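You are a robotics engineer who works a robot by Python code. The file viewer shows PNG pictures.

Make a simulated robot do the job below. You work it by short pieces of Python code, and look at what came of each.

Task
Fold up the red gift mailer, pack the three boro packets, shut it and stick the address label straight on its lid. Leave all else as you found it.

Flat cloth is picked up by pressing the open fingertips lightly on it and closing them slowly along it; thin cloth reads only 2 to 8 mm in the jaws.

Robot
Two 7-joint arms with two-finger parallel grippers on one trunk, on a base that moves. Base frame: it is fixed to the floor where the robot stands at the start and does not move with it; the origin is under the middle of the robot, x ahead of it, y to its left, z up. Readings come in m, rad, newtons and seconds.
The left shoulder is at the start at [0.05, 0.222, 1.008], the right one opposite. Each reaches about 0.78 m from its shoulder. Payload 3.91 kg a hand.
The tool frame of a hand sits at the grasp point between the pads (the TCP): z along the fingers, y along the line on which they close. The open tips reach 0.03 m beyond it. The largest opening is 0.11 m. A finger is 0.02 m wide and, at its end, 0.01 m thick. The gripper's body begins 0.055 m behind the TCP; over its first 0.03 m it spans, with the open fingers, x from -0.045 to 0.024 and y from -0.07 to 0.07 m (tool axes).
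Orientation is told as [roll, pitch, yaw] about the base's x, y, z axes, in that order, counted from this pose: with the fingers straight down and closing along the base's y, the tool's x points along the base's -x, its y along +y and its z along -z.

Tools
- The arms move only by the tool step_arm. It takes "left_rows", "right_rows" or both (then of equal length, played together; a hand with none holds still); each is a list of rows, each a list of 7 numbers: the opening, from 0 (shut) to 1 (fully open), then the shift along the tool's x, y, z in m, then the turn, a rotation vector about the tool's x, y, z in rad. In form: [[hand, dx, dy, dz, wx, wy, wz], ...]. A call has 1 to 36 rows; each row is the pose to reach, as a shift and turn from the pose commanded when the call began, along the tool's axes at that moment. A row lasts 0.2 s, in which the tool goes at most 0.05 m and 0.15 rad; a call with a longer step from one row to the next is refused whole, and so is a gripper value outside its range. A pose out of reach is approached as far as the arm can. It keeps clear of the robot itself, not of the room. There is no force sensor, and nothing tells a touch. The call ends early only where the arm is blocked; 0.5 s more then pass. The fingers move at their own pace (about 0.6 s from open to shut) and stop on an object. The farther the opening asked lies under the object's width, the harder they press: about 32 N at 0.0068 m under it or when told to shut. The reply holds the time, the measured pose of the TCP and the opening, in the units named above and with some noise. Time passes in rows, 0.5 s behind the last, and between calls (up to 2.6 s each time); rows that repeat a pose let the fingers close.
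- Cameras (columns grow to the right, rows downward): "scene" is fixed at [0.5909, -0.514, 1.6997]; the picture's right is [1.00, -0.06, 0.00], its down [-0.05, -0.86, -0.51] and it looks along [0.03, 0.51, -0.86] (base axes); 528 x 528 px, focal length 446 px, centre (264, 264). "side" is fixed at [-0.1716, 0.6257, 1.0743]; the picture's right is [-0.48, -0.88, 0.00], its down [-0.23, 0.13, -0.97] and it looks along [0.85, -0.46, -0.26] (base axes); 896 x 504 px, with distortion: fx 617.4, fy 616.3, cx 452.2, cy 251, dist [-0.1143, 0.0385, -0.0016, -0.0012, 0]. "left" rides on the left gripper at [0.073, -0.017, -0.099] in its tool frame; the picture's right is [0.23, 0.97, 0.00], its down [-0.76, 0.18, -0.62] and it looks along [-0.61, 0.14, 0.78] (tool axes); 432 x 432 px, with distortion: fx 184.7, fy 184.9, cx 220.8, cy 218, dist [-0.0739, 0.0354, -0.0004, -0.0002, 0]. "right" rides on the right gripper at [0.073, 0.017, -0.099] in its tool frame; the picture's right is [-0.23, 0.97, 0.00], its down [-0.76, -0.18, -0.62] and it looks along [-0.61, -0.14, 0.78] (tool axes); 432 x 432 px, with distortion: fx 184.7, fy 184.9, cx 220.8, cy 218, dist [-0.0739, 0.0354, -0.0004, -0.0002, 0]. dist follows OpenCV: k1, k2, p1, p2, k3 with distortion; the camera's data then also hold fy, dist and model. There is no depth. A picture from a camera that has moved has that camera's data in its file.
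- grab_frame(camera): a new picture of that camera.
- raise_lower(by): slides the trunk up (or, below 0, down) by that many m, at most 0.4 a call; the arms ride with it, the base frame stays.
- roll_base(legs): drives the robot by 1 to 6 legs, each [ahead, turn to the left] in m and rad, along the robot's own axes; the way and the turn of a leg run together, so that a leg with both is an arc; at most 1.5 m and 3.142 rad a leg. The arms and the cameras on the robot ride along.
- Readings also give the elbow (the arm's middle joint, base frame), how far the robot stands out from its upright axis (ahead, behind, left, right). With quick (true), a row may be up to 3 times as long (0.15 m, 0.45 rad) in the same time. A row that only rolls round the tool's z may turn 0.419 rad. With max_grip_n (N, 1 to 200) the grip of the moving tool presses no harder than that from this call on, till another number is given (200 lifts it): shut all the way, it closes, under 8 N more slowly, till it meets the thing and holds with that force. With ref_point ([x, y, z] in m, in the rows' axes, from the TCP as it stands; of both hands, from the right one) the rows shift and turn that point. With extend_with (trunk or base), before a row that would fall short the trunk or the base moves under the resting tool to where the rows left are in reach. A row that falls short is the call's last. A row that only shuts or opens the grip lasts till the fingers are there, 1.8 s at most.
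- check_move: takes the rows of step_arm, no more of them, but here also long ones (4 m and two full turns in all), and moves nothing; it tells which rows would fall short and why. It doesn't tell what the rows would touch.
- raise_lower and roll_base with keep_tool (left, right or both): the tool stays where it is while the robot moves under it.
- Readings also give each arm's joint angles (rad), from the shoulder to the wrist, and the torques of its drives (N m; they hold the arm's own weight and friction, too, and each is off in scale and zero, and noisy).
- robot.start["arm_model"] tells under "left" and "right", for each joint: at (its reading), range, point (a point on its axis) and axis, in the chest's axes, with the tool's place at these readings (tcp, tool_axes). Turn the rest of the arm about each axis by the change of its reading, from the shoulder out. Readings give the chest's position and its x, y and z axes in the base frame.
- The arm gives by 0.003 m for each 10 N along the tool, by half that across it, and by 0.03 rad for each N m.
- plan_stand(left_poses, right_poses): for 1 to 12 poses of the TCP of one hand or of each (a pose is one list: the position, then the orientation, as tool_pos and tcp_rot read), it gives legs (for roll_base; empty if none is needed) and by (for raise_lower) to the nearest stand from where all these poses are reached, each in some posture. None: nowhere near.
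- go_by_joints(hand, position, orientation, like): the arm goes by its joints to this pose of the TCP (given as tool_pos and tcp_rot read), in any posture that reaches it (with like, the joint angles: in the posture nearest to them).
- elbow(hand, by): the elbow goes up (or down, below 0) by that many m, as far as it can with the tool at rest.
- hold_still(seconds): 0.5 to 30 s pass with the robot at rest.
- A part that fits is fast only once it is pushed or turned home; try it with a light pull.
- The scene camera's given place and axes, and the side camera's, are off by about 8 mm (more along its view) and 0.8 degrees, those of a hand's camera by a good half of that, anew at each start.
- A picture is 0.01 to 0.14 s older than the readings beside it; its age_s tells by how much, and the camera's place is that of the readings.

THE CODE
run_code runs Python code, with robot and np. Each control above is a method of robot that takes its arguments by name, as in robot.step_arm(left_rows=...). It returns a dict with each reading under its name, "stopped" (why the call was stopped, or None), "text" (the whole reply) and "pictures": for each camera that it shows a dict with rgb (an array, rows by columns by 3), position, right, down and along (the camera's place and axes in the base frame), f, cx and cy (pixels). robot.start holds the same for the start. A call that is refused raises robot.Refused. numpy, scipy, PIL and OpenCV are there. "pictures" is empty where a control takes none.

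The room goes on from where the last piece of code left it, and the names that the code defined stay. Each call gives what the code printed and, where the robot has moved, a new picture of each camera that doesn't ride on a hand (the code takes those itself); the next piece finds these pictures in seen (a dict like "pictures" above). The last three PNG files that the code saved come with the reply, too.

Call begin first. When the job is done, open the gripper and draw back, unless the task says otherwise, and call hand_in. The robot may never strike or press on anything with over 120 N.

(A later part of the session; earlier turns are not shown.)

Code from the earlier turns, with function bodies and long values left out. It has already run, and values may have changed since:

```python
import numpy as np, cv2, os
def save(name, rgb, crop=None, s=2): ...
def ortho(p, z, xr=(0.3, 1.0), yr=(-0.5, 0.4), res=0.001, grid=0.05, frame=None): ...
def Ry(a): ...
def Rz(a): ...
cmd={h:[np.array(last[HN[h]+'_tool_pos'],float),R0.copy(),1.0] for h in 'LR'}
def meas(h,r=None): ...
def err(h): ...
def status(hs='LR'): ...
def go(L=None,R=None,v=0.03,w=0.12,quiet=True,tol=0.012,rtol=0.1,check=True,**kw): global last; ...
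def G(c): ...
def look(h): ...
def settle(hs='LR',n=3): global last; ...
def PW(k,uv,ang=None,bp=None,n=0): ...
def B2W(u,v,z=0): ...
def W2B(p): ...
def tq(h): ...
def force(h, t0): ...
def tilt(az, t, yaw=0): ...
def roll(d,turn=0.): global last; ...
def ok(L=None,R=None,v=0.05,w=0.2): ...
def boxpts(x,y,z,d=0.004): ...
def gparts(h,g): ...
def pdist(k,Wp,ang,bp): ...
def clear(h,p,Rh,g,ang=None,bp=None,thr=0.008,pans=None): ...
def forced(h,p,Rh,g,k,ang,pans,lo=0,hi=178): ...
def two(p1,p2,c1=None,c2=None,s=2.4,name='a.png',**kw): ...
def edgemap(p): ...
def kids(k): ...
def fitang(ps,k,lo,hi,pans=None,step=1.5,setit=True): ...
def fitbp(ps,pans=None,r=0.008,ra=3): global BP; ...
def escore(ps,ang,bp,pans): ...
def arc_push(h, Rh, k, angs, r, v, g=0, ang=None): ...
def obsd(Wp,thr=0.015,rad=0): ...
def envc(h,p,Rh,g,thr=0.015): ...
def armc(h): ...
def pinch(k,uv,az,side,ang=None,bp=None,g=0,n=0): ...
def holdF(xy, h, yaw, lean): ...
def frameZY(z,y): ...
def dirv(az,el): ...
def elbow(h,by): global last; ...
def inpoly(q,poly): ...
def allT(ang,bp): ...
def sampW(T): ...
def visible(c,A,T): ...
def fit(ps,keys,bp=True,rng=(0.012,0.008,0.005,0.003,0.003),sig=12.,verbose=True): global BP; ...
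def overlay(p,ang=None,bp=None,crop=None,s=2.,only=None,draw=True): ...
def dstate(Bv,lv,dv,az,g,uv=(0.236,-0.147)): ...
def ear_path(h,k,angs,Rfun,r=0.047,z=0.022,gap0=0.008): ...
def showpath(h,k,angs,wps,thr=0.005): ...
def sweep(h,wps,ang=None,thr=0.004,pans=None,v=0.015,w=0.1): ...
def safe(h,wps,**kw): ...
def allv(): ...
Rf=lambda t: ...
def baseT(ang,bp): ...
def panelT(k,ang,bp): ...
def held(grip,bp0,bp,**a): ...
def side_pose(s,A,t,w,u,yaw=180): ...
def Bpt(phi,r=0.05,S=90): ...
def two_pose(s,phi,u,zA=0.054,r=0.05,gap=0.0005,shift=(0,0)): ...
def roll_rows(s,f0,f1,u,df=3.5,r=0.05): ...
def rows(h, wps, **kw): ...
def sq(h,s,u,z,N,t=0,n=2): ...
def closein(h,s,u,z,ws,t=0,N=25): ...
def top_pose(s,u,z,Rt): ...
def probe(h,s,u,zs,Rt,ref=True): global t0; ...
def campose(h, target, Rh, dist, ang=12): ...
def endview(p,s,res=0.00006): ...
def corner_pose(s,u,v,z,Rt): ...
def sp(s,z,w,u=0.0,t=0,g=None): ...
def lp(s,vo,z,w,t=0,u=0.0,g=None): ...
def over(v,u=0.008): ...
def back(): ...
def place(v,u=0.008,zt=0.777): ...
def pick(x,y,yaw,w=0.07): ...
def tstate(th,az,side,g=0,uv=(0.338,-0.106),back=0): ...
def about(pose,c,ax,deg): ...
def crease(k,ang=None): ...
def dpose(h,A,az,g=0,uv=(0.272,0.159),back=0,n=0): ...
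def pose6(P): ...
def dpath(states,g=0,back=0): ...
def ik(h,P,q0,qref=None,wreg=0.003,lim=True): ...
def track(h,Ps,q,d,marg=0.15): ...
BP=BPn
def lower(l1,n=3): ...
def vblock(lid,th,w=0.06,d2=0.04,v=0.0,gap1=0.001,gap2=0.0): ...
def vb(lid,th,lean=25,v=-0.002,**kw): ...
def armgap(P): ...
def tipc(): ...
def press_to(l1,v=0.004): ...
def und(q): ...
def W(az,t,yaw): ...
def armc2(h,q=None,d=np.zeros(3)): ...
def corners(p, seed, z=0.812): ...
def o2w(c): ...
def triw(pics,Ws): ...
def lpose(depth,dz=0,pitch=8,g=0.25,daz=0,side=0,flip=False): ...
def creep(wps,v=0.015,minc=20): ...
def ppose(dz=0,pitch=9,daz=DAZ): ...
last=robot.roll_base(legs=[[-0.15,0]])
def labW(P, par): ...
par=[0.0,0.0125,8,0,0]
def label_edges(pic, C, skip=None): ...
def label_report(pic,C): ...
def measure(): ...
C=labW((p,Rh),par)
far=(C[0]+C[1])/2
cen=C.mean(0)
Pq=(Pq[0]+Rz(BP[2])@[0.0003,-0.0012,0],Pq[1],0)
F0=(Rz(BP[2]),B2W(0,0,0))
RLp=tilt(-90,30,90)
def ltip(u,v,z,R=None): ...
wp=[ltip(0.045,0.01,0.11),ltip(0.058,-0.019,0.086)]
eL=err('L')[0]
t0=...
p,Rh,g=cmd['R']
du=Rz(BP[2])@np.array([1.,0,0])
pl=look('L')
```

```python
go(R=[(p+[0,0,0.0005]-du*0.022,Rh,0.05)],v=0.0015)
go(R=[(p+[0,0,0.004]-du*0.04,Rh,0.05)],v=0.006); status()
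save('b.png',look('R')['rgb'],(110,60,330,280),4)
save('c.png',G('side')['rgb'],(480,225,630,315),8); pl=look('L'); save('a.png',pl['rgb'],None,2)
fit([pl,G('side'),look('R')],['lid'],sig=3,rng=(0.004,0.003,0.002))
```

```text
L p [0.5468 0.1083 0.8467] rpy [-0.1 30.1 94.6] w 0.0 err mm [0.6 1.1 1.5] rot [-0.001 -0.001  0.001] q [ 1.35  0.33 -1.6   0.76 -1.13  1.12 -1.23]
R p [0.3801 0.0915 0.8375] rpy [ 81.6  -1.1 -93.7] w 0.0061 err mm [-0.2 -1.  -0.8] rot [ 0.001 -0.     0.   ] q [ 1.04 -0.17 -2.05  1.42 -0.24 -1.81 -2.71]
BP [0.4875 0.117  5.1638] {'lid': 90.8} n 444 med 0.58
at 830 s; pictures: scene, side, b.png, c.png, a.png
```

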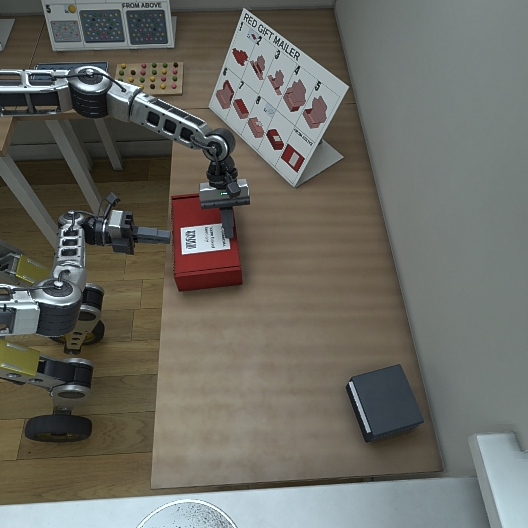

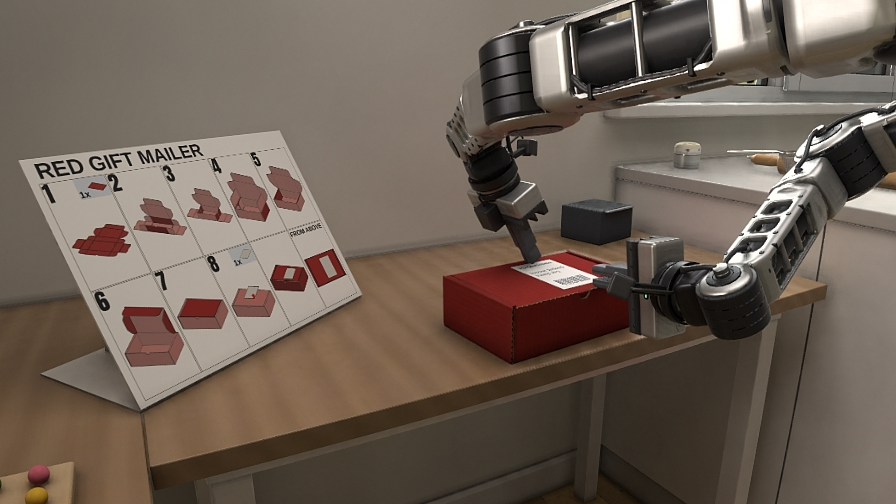

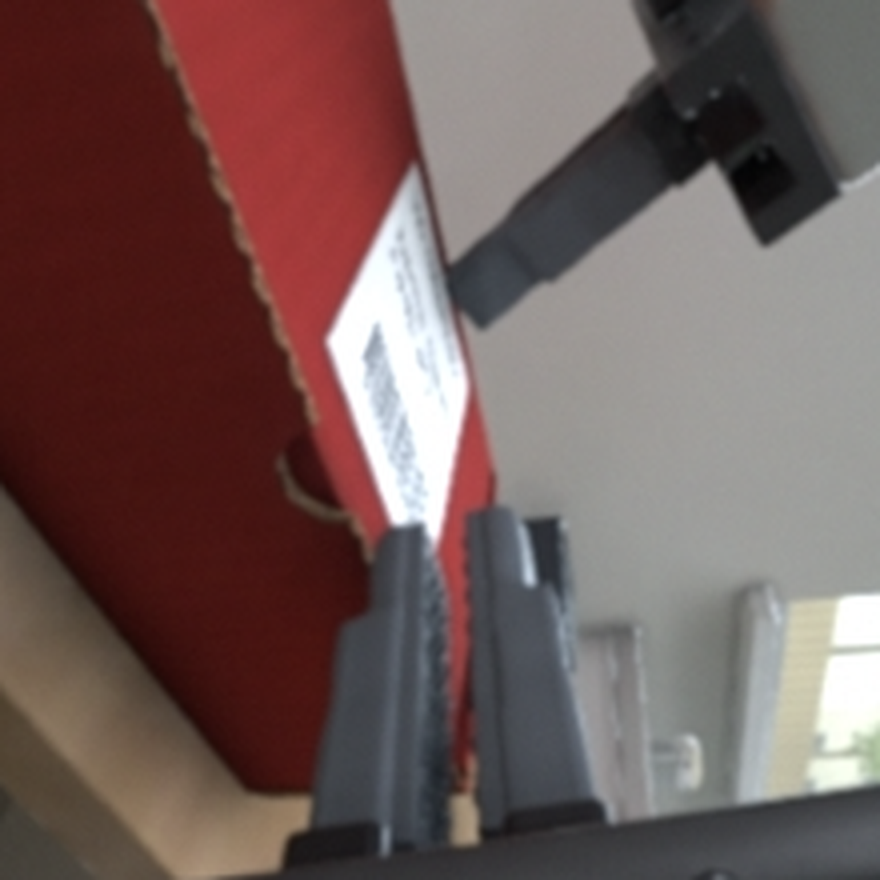

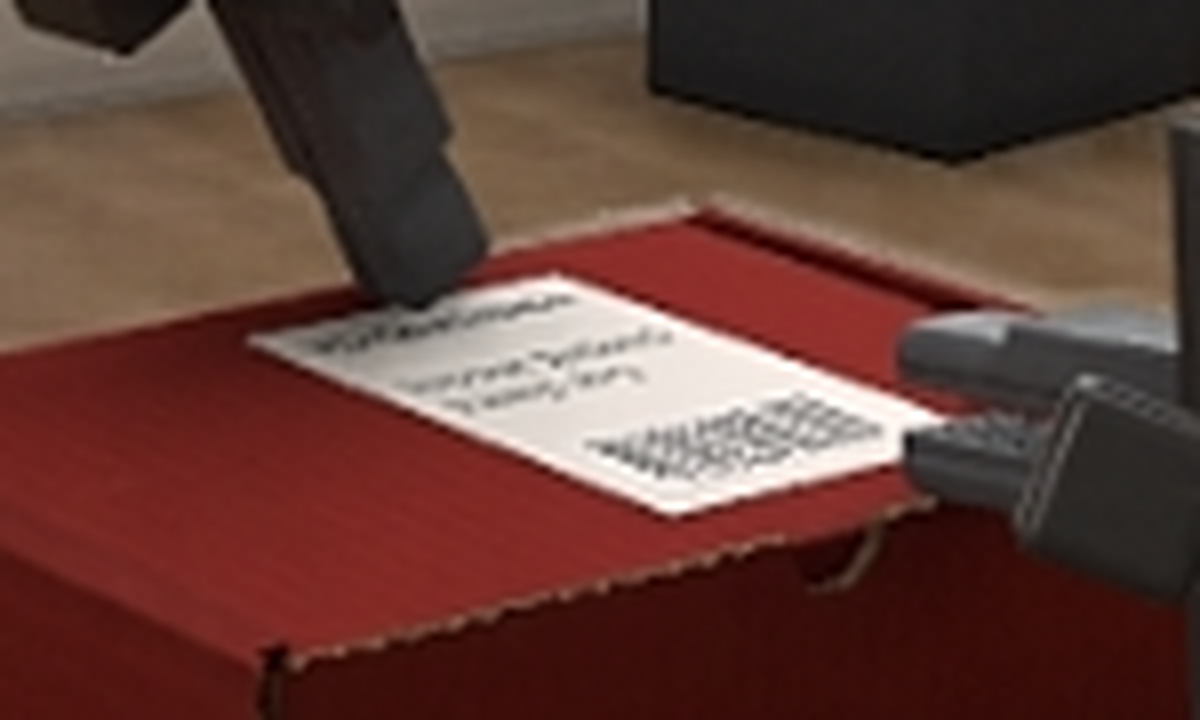

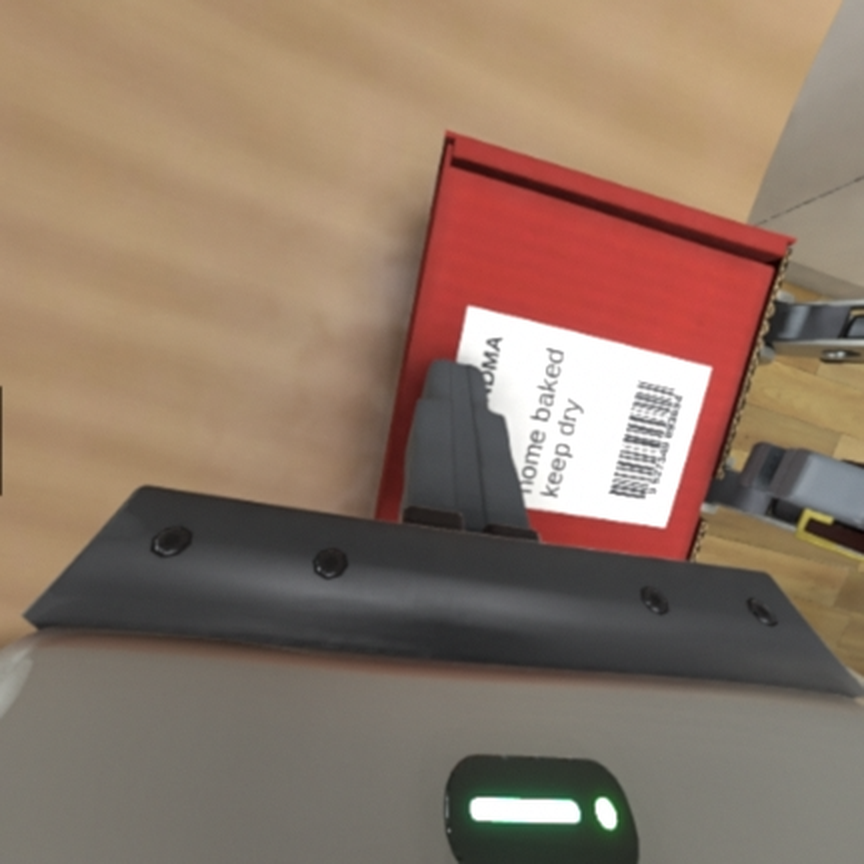

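```python
go(L=[(cmd['L'][0]+[0,0,0.012],None,None)],v=0.003)
p,Rh,g=cmd['R']
wp=[(p+[0,-0.03,0.04],Rh,0.05),(np.array([0.45,-0.14,0.93]),Ry(15)@Rz(10)@Rh,0.5)]
print(ok(R=wp)); safe('R',wp,v=0.025,w=0.08)
def topview():
    Rl=tilt(-90,42,90); cam=B2W(0.0,0.085,0.262)
    go(L=[(cmd['L'][0]+[0,0.01,0.025],None,None),(cam-Rl@np.array([0.073,-0.017,-0.099]),Rl,0.0)],v=0.02)
    pl=look('L'); fit([pl],[],rng=(0.003,0.002,0.002))
    C=PW('lid',[(0.1497+0.0767-u,v) for u,v in ((0.0575,0.0185),(0.0575,-0.0575),(-0.0565,-0.0575),(-0.0565,0.0185))],n=-0.0015)
    print({k:(float(a),float(b),c) for k,(a,b,c) in label_report(pl,C).items()})
    F0=(Rz(BP[2]),B2W(0,0,0))
    save('a.png',ortho(pl,0.073,xr=(-0.1,0.1),yr=(-0.14,0.14),res=0.00025,grid=0.02,frame=F0),None,1); return pl
pl=topview()
save('c.png',G('side')['rgb'],(430,230,660,370),6)
```

```text
(True, 'every row is in reach')
BP [0.4875 0.1171 4.5116] {} n 175 med 0.28
{'far': (57.7, -0.06, 30), 'right': (-59.2, -0.26, 30), 'near': (-56.8, -0.06, 30), 'left': (17.3, -0.17, 30)}
at 835 s; pictures: scene, side, a.png, c.png
```

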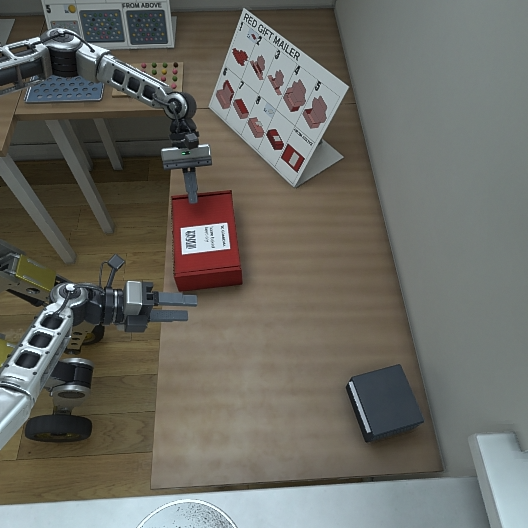

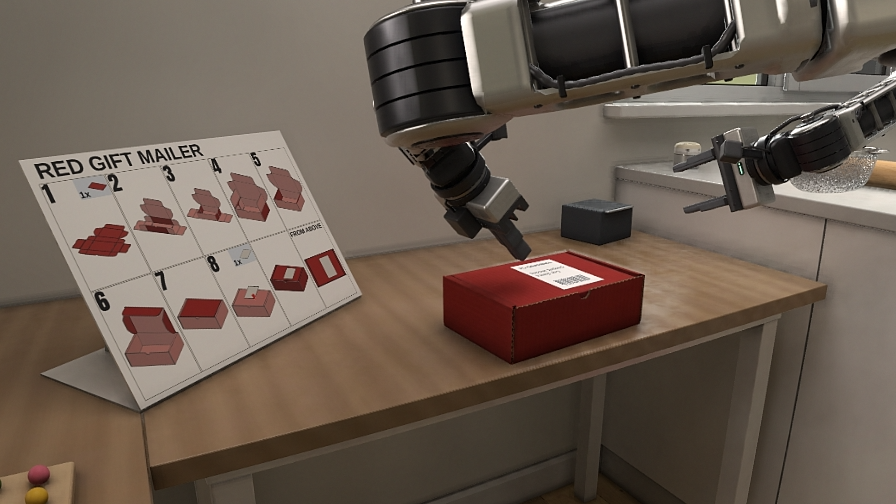

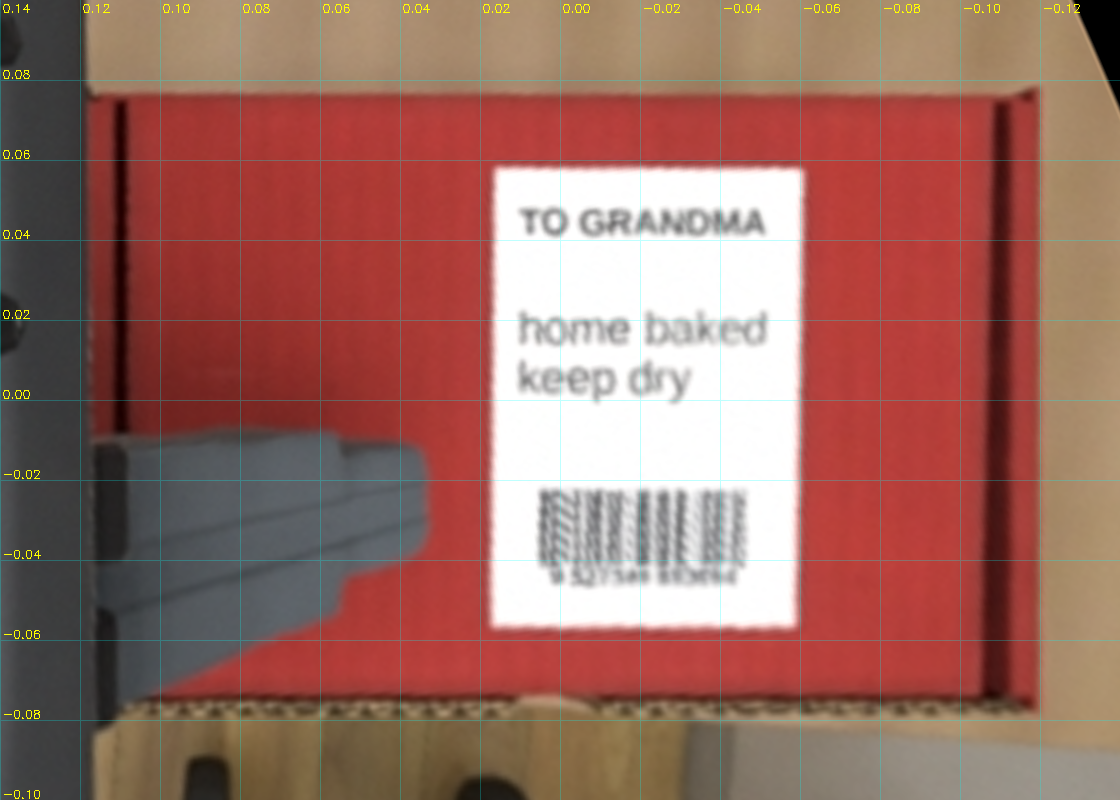

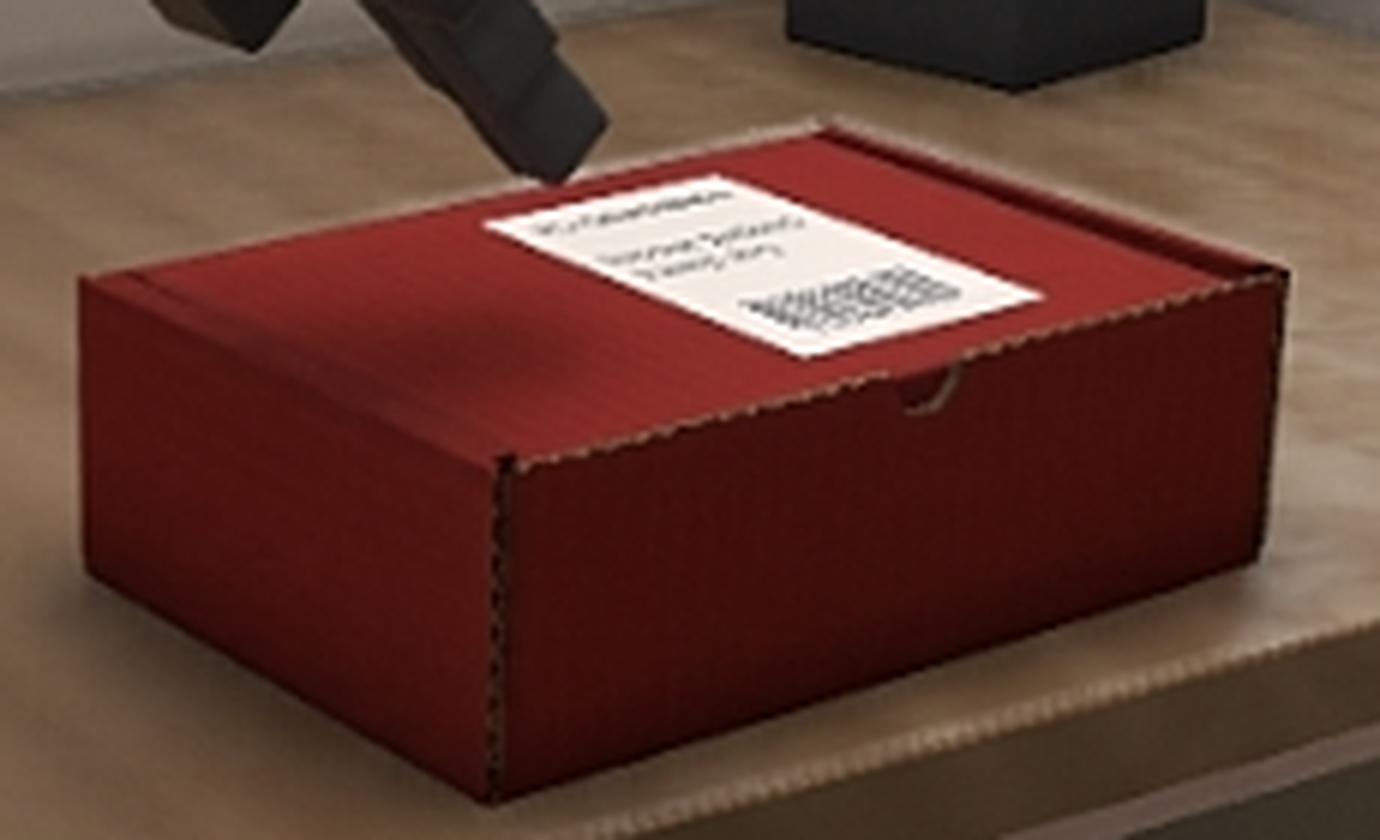

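```python
RV=tilt(0,0,90)
def dab(u,v,F=10,hold=1.0,verbose=False):
    global last
    zs=0.0743-(0.0767-u)*np.tan(np.radians(1.5))
    P=lambda z:(B2W(u,v,z+0.03),RV,0.0)
    go(L=[P(zs+0.012)],v=0.02,w=0.1); go(L=[P(zs+0.004)],v=0.004); t0=tq('L')
    for dz in np.arange(0.0005,-0.0101,-0.0015):
        go(L=[P(zs+dz)],v=0.002); f=force('L',t0); z=W2B(meas('L')[0])[2]-0.03
        if verbose: print(round(zs+dz,4),round(z,4),f.round(1))
        if f[2]<-F: break
    last=robot.hold_still(seconds=hold); f=force('L',t0)
    print((u,v),'tip z %.4f'%(W2B(meas('L')[0])[2]-0.03),f.round(1))
    go(L=[P(zs+0.003)],v=0.003); go(L=[P(zs+0.012)],v=0.01)
go(L=[(B2W(0,-0.02,0.135),RV,0.0)],v=0.02,w=0.1)
dab(0.0,-0.02,verbose=True,hold=1.5)
save('c.png',G('side')['rgb'],(430,230,660,370),6); save('a.png',look('L')['rgb'],None,2)
```

```text
0.0728 0.0744 [-1.2  0.5 -1.1]
0.0713 0.0739 [ 0.5  0.2 -2. ]
0.0698 0.0731 [ 0.9  0.6 -6.7]
0.0683 0.073 [ 1.2  0.5 -8.3]
0.0668 0.0729 [  2.1  -1.2 -12.1]
(0.0, -0.02) tip z 0.0729 [  2.8  -1.2 -11.2]
at 844 s; pictures: scene, side, c.png, a.png
```

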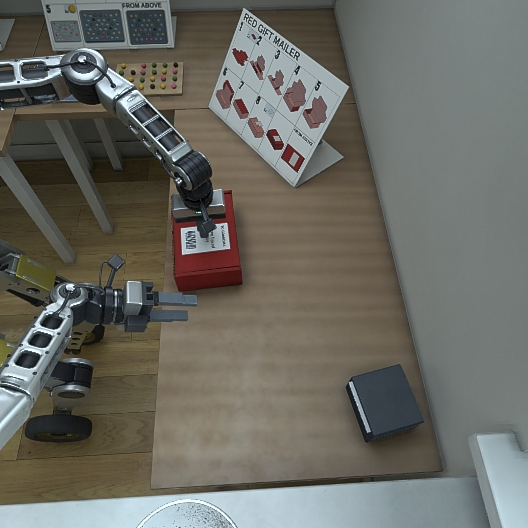

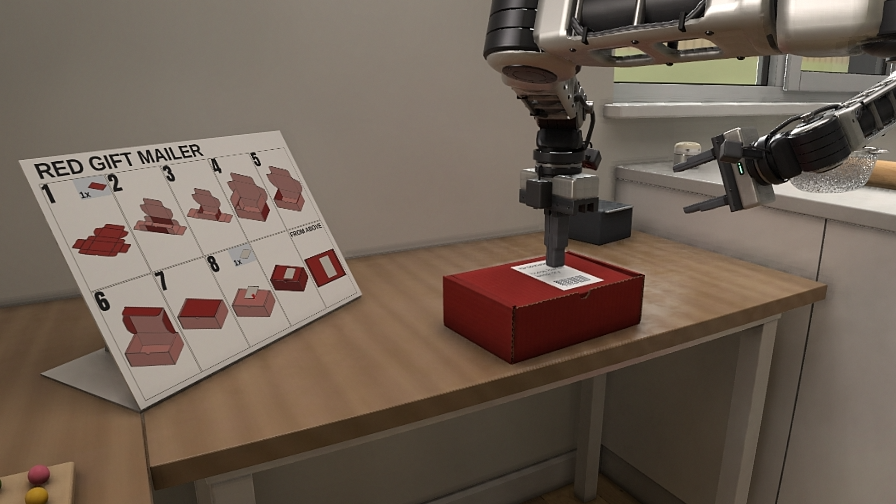

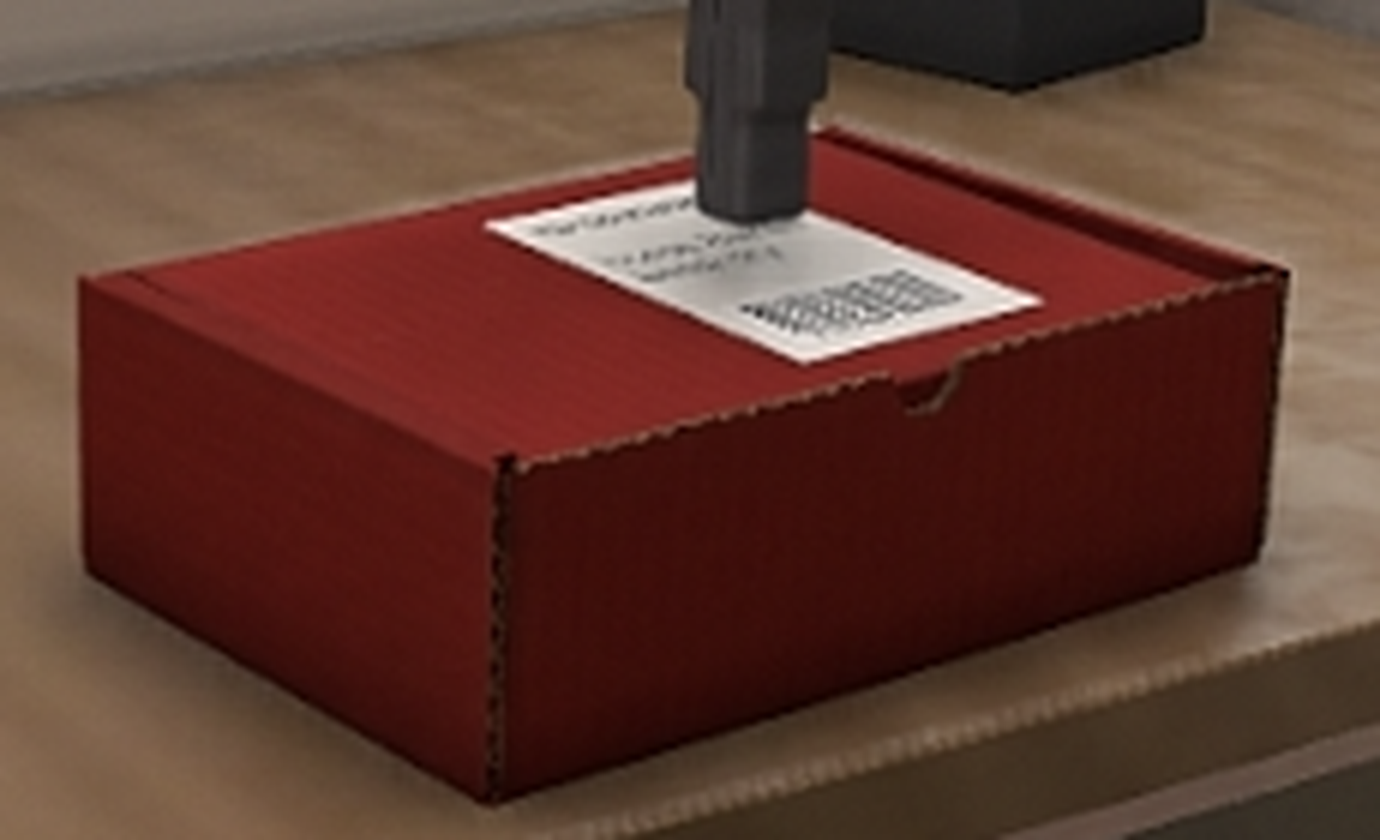

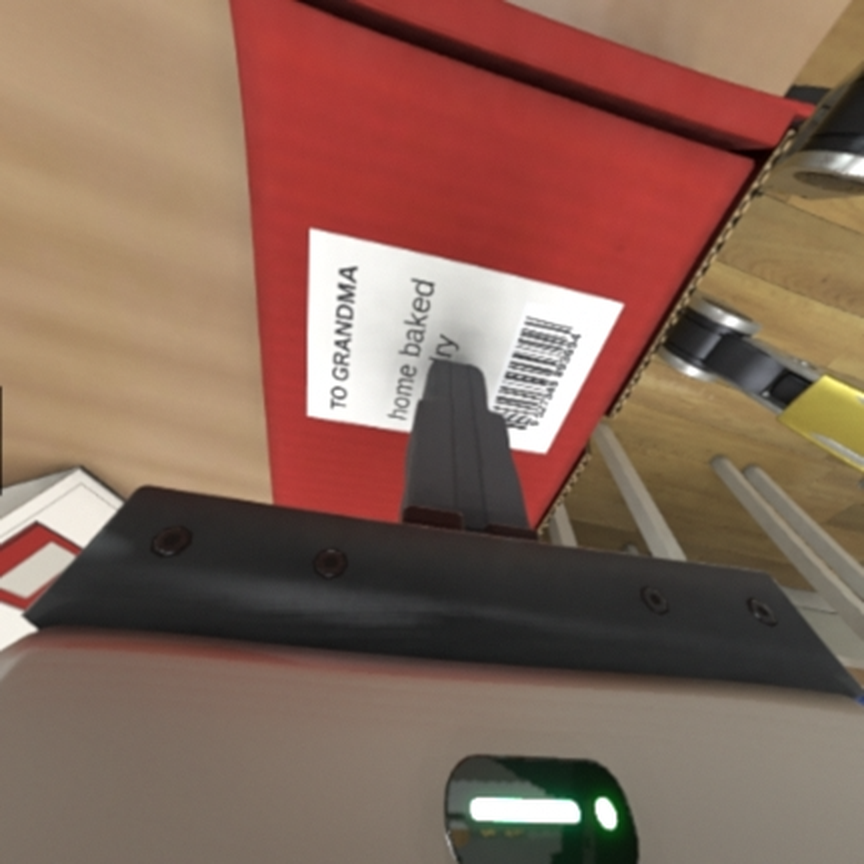

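```python
for u,v in [(0.043,-0.02),(0.043,0.004),(0.0,0.004),(-0.042,0.004),(-0.042,-0.02),(-0.042,-0.045),(0.0,-0.045),(0.043,-0.045)]:
    dab(u,v,F=8,hold=0.8)
pl=topview()
save('c.png',G('side')['rgb'],(430,230,660,370),6)
```

```text
(0.043, -0.02) tip z 0.0725 [ 2.8 -1.  -9.3]
(0.043, 0.004) tip z 0.0742 [ 0.1  0.1 -7.1]
(0.0, 0.004) tip z 0.0728 [ 1.2 -1.9 -6.9]
(-0.042, 0.004) tip z 0.0712 [ 2.1 -0.9 -8.1]
(-0.042, -0.02) tip z 0.0713 [ 1.  -1.7 -9.2]
(-0.042, -0.045) tip z 0.0703 [-0.3  0.1 -6.8]
(0.0, -0.045) tip z 0.0729 [ 2.4 -1.  -9.7]
(0.043, -0.045) tip z 0.0744 [ 0.9 -1.7 -6.5]
BP [0.4885 0.1164 4.306 ] {} n 176 med 0.26
{'far': (57.8, 0.08, 30), 'right': (-59.3, -0.4, 30), 'near': (-56.7, 0.01, 30), 'left': (17.4, -0.25, 30)}
at 892 s; pictures: scene, side, a.png, c.png
```

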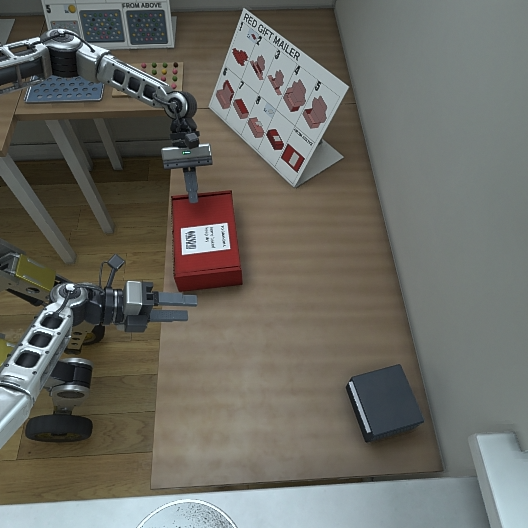

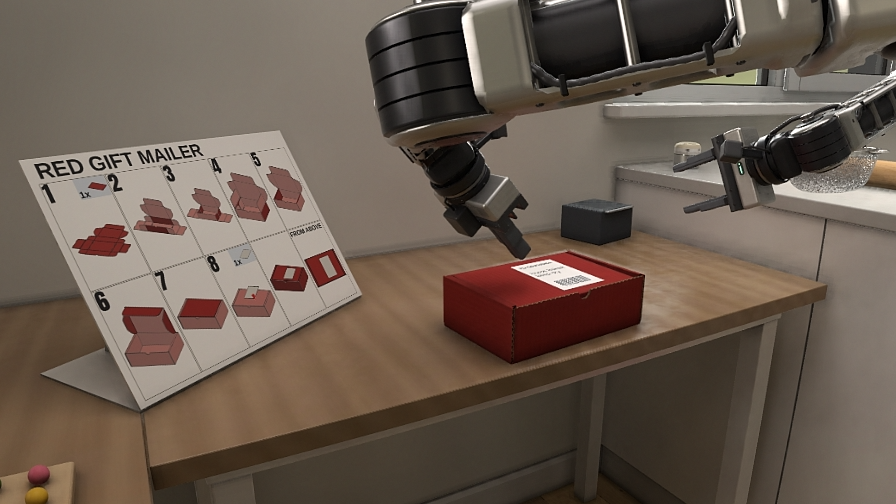

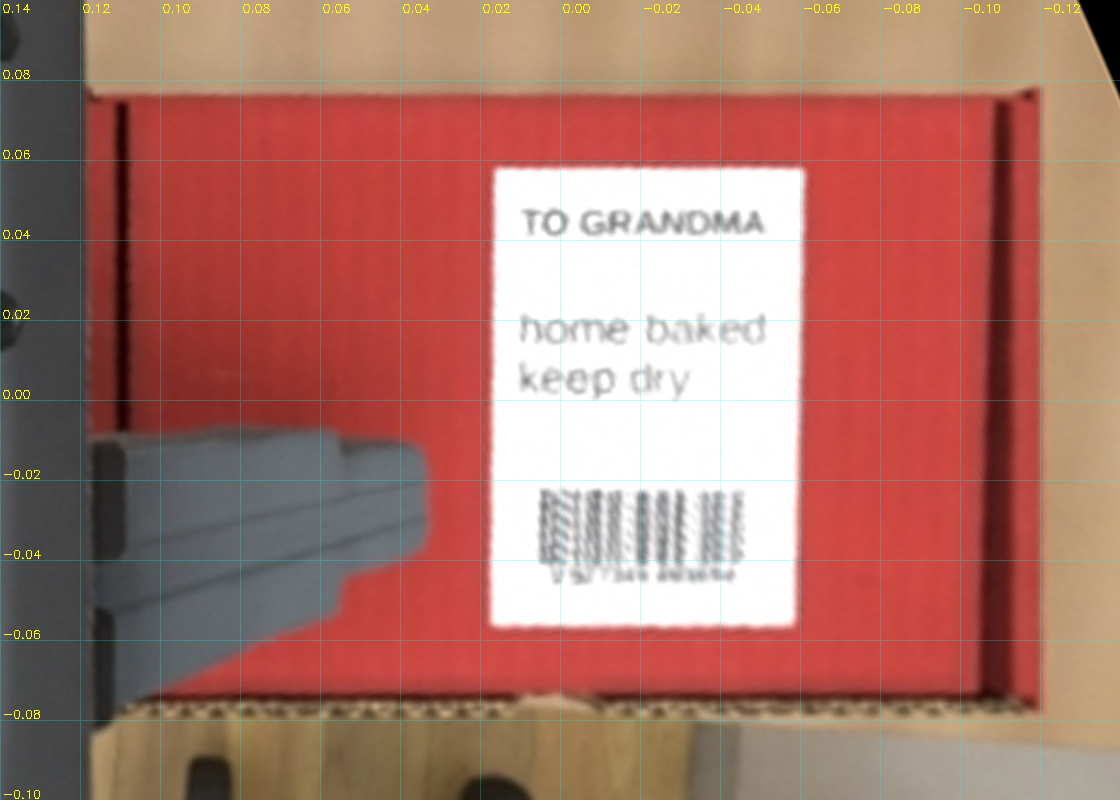

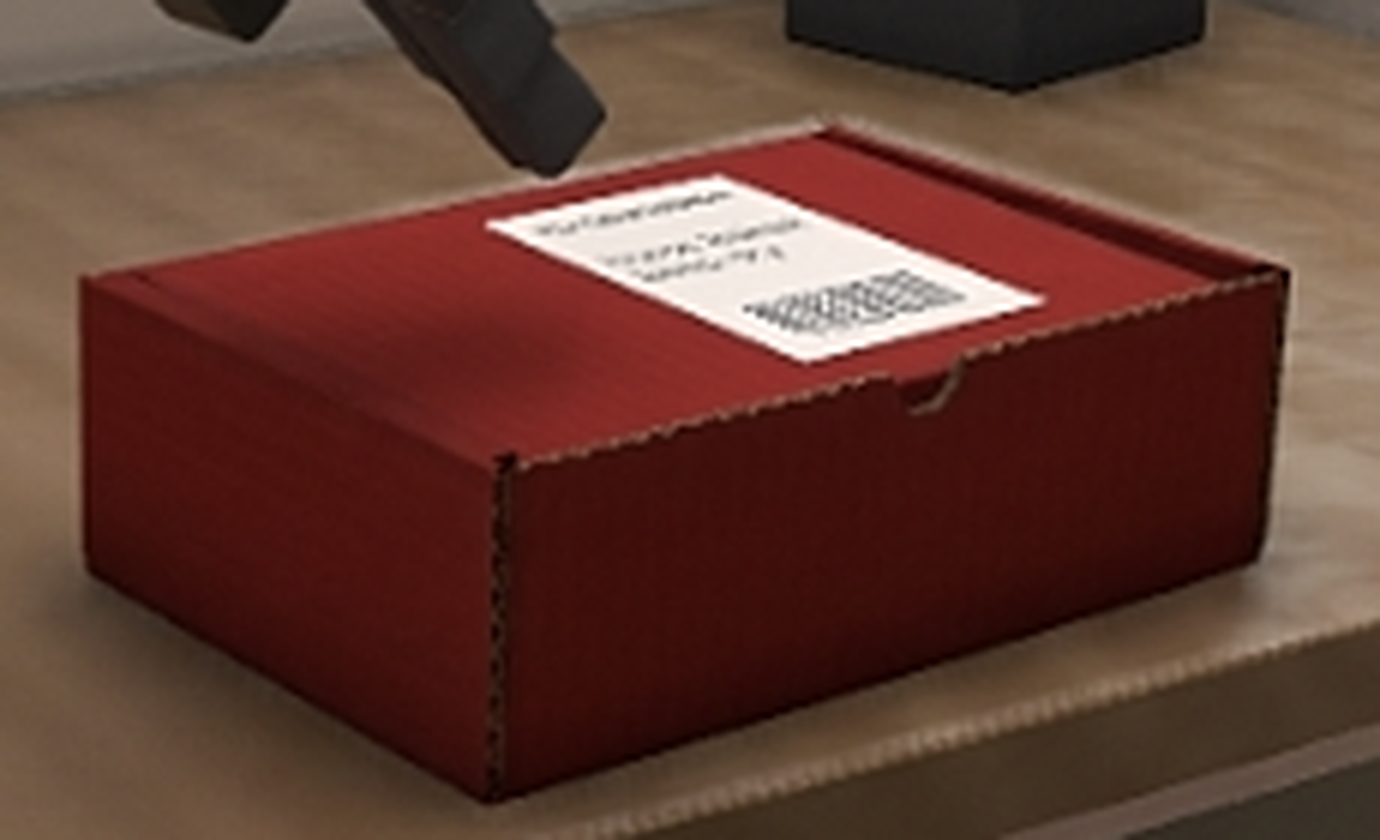

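```python
P=lambda v,z:(B2W(0.0,v,z+0.03),RV,0.0)
go(L=[P(-0.025,0.10),P(-0.025,0.078)],v=0.015,w=0.1); t0=tq('L')
go(L=[P(-0.025,0.0698)],v=0.002); print(force('L',t0).round(1),W2B(meas('L')[0]).round(4))
go(L=[P(-0.017,0.0698)],v=0.001); print(force('L',t0).round(1),W2B(meas('L')[0]).round(4))
go(L=[P(-0.018,0.078)],v=0.003); go(L=[P(-0.018,0.09)],v=0.01)
pl=topview()
```

```text
[ 0.2 -0.6 -7.4] [ 0.     -0.0231  0.1027]
[-1.9  2.5 -4.9] [ 0.0012 -0.0194  0.1032]
BP [0.4888 0.1153 4.5567] {} n 142 med 0.38
{'far': (57.1, -0.06, 30), 'near': (-56.5, -0.14, 30)}
at 901 s; pictures: scene, side, a.png
```

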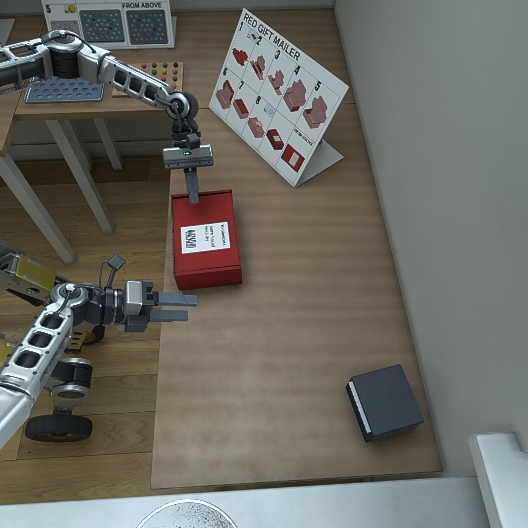

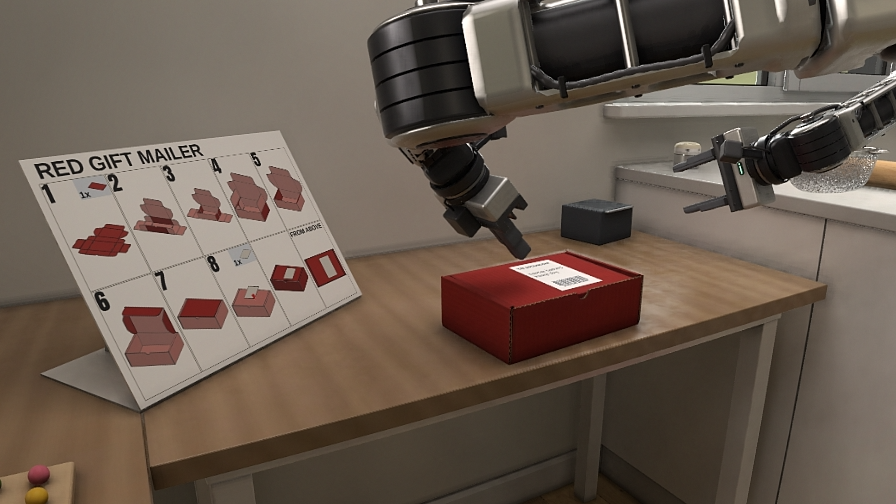

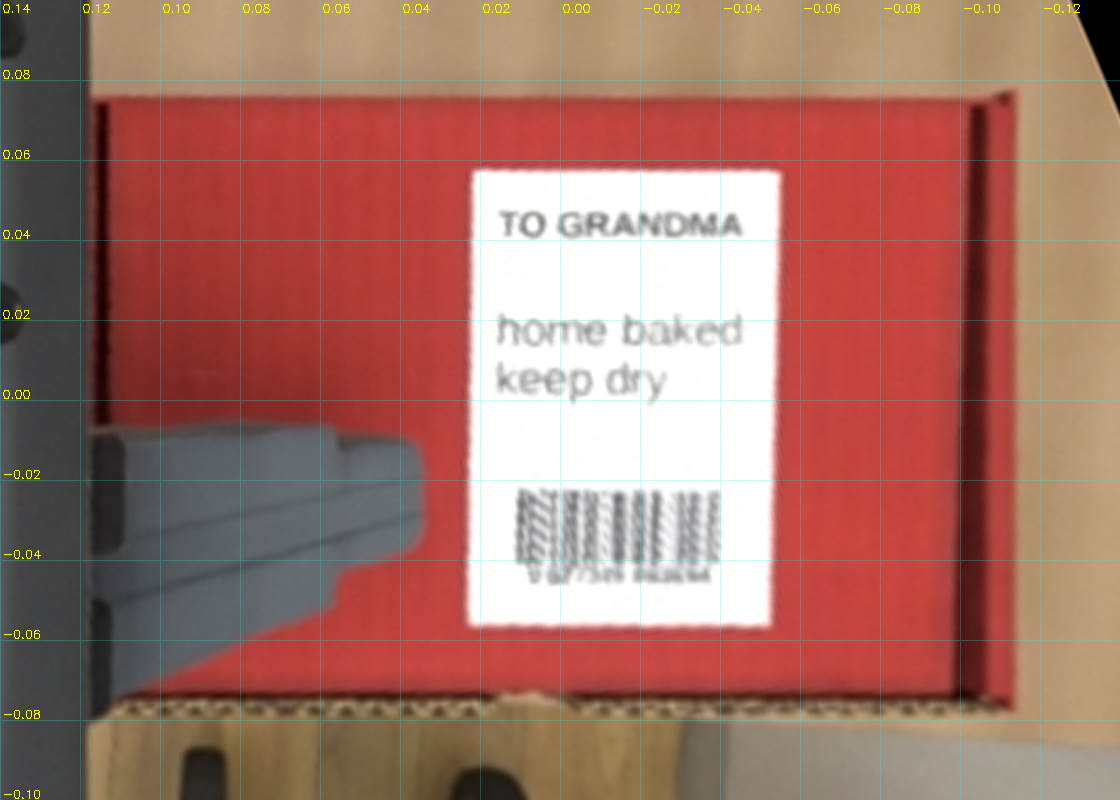

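```python
go(L=[(np.array([0.44,0.33,1.0]),tilt(-90,20,90),1.0)],R=[(np.array([0.42,-0.2,0.98]),cmd['R'][1],1.0)],v=0.03,max_grip_n=200)
go(L=[(None,None,1.0)]*3,R=[(None,None,1.0)]*3)
last=robot.roll_base(legs=[[-0.1,0]]); print(last['stopped']); settle(n=2); status()
s1=G('side'); last=robot.hold_still(seconds=20); s2=G('side'); sc=G('scene')
st=robot.start['pictures']
save('a.png',np.hstack([st['scene']['rgb'],sc['rgb']]),None,1.7)
save('b.png',np.vstack([st['side']['rgb'],s2['rgb']]),None,1.2)
save('c.png',np.hstack([overlay(s,crop=(430,230,660,370),s=4,draw=False) for s in (s1,s2)]),None,1)
```

```text
None
L p [0.3405 0.3313 1.0016] rpy [ 0.1 20.2 94.6] w 0.1101 err mm [ 0. -0.  0.] rot [-0.  0.  0.] q [ 1.62  1.06 -1.53  1.4  -1.24  1.52 -1.15]
R p [ 0.3226 -0.2005  0.9794] rpy [ 66.6   0.3 -83.5] w 0.1097 err mm [ 0. -0.  0.] rot [-0.  0.  0.] q [ 1.66  1.09 -2.04  2.34  0.05 -1.1  -2.98]
at 927 s; pictures: scene, side, a.png, b.png, c.png
```

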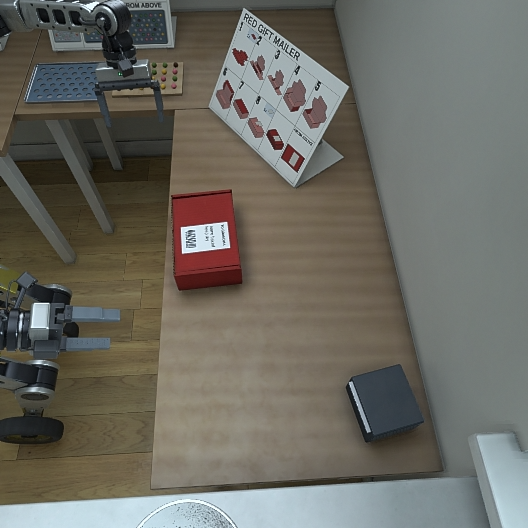

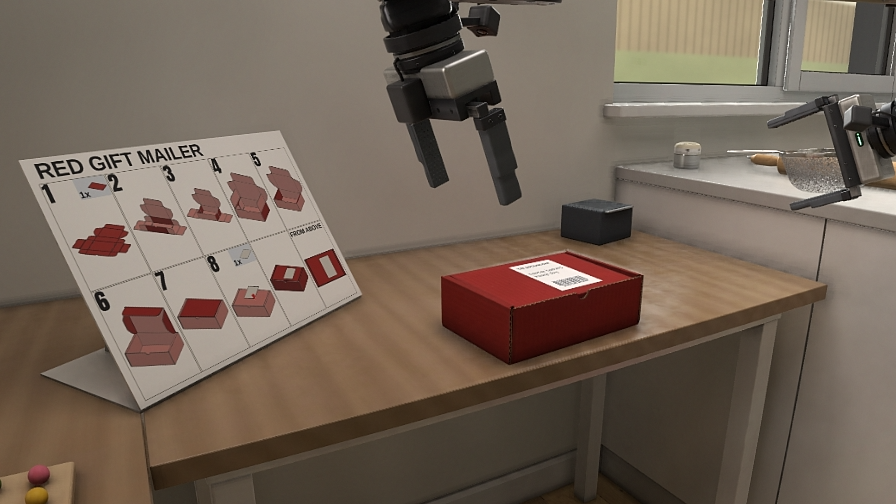

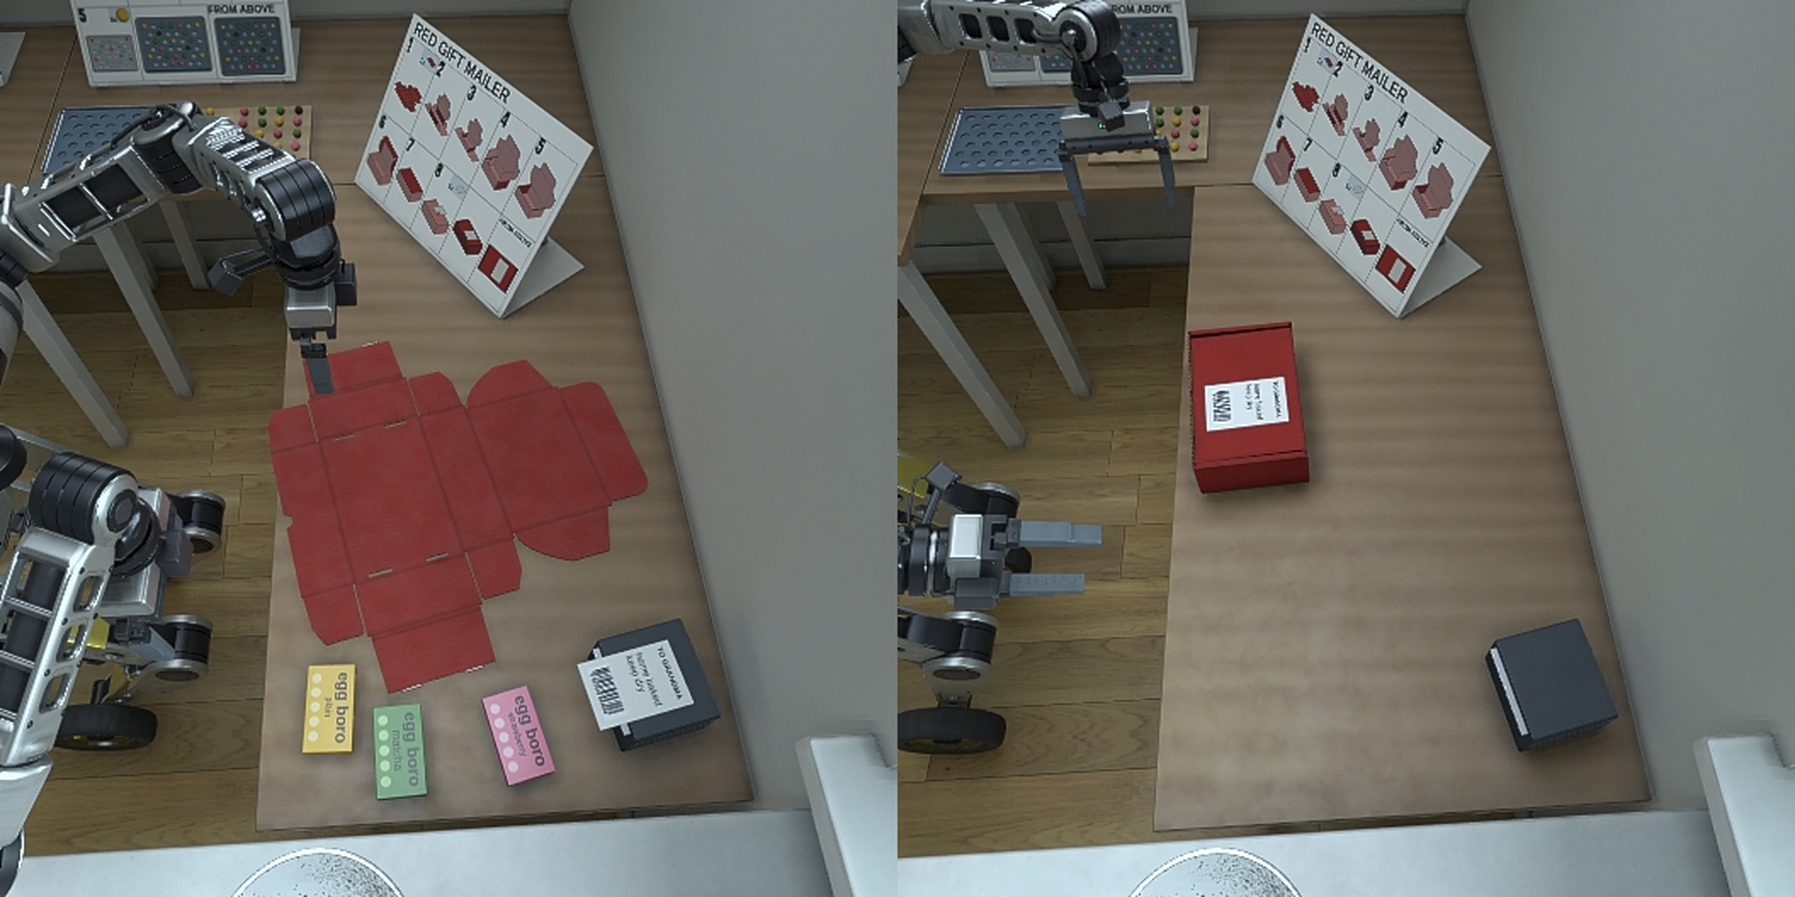

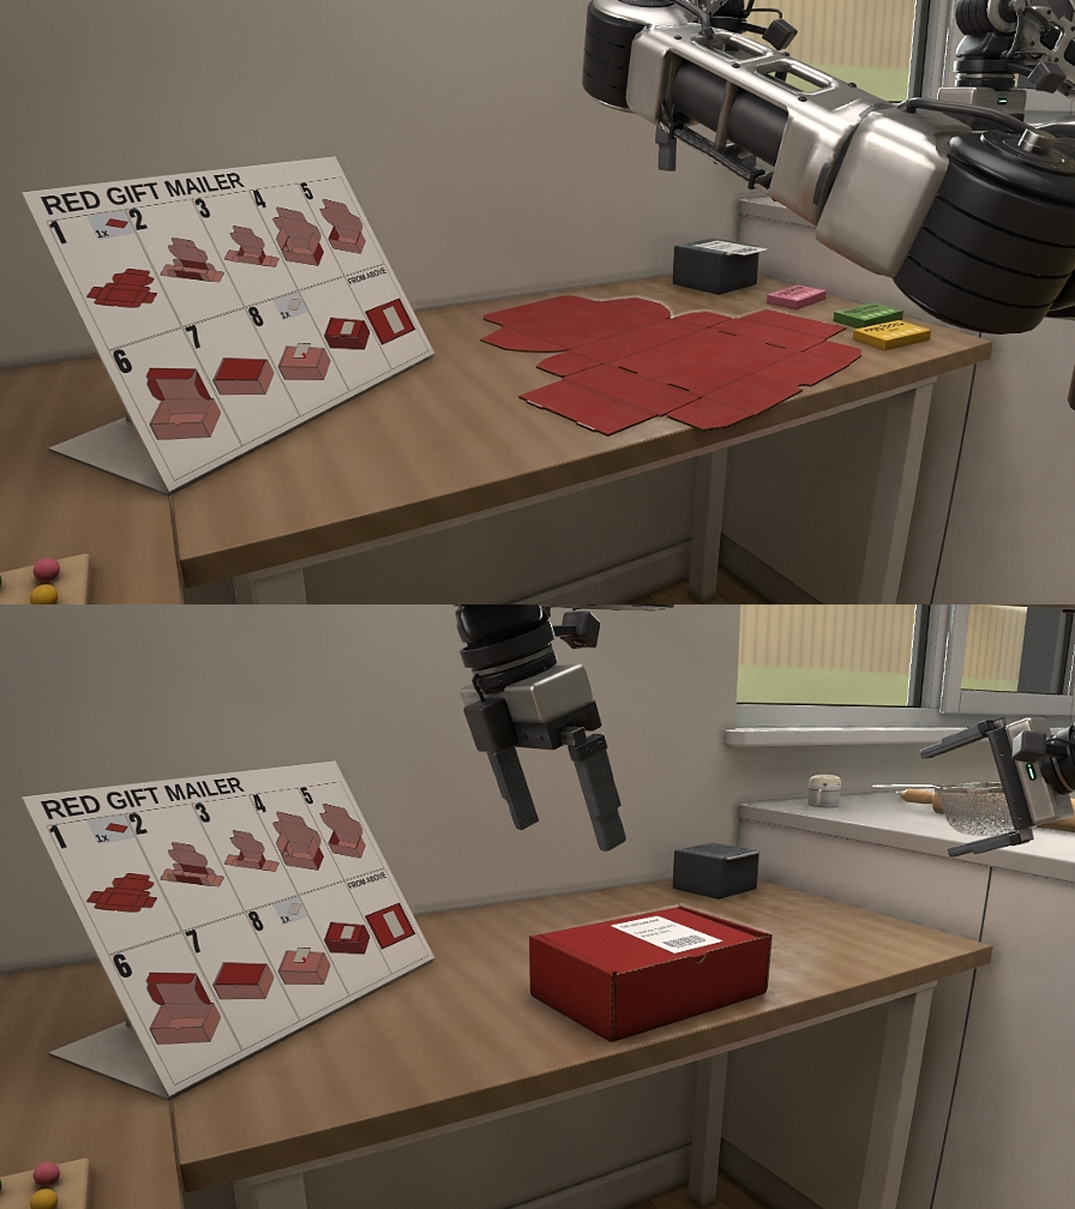

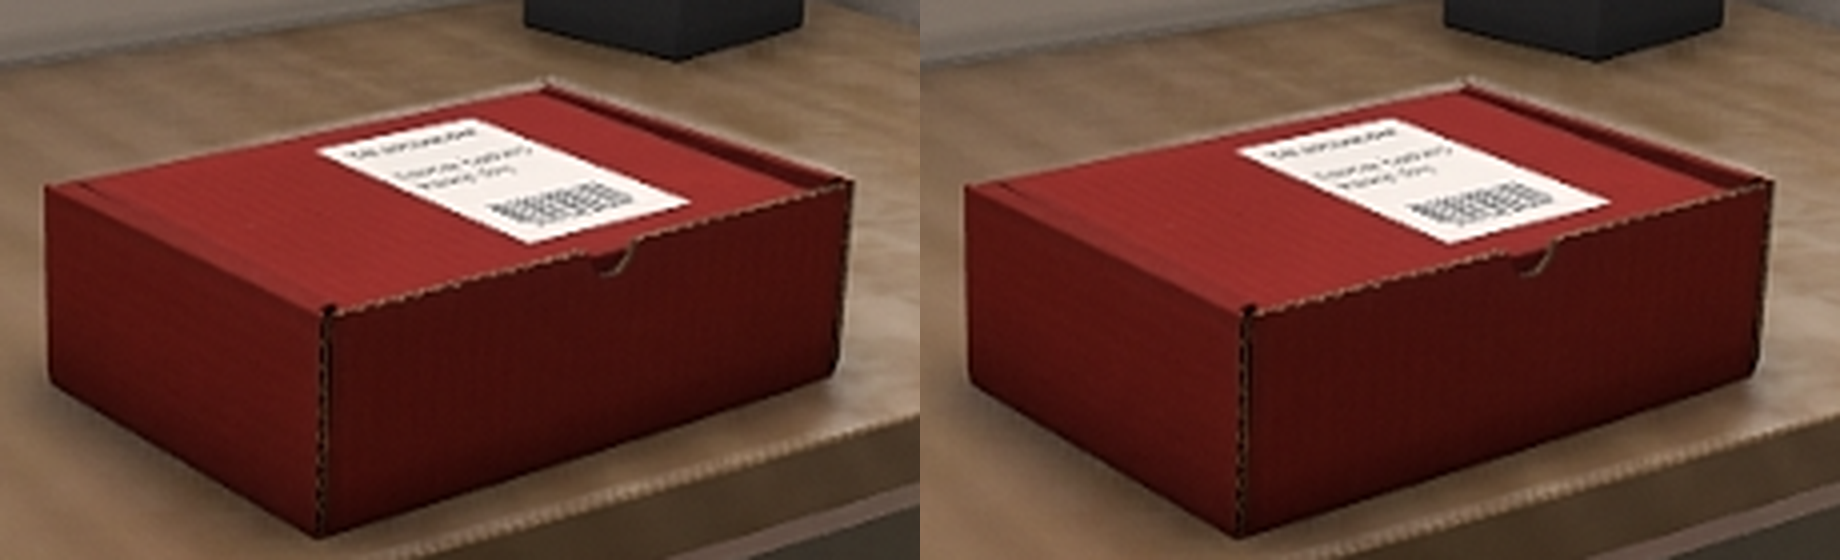

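Request:
hand_in()

```text
Handed in.
```

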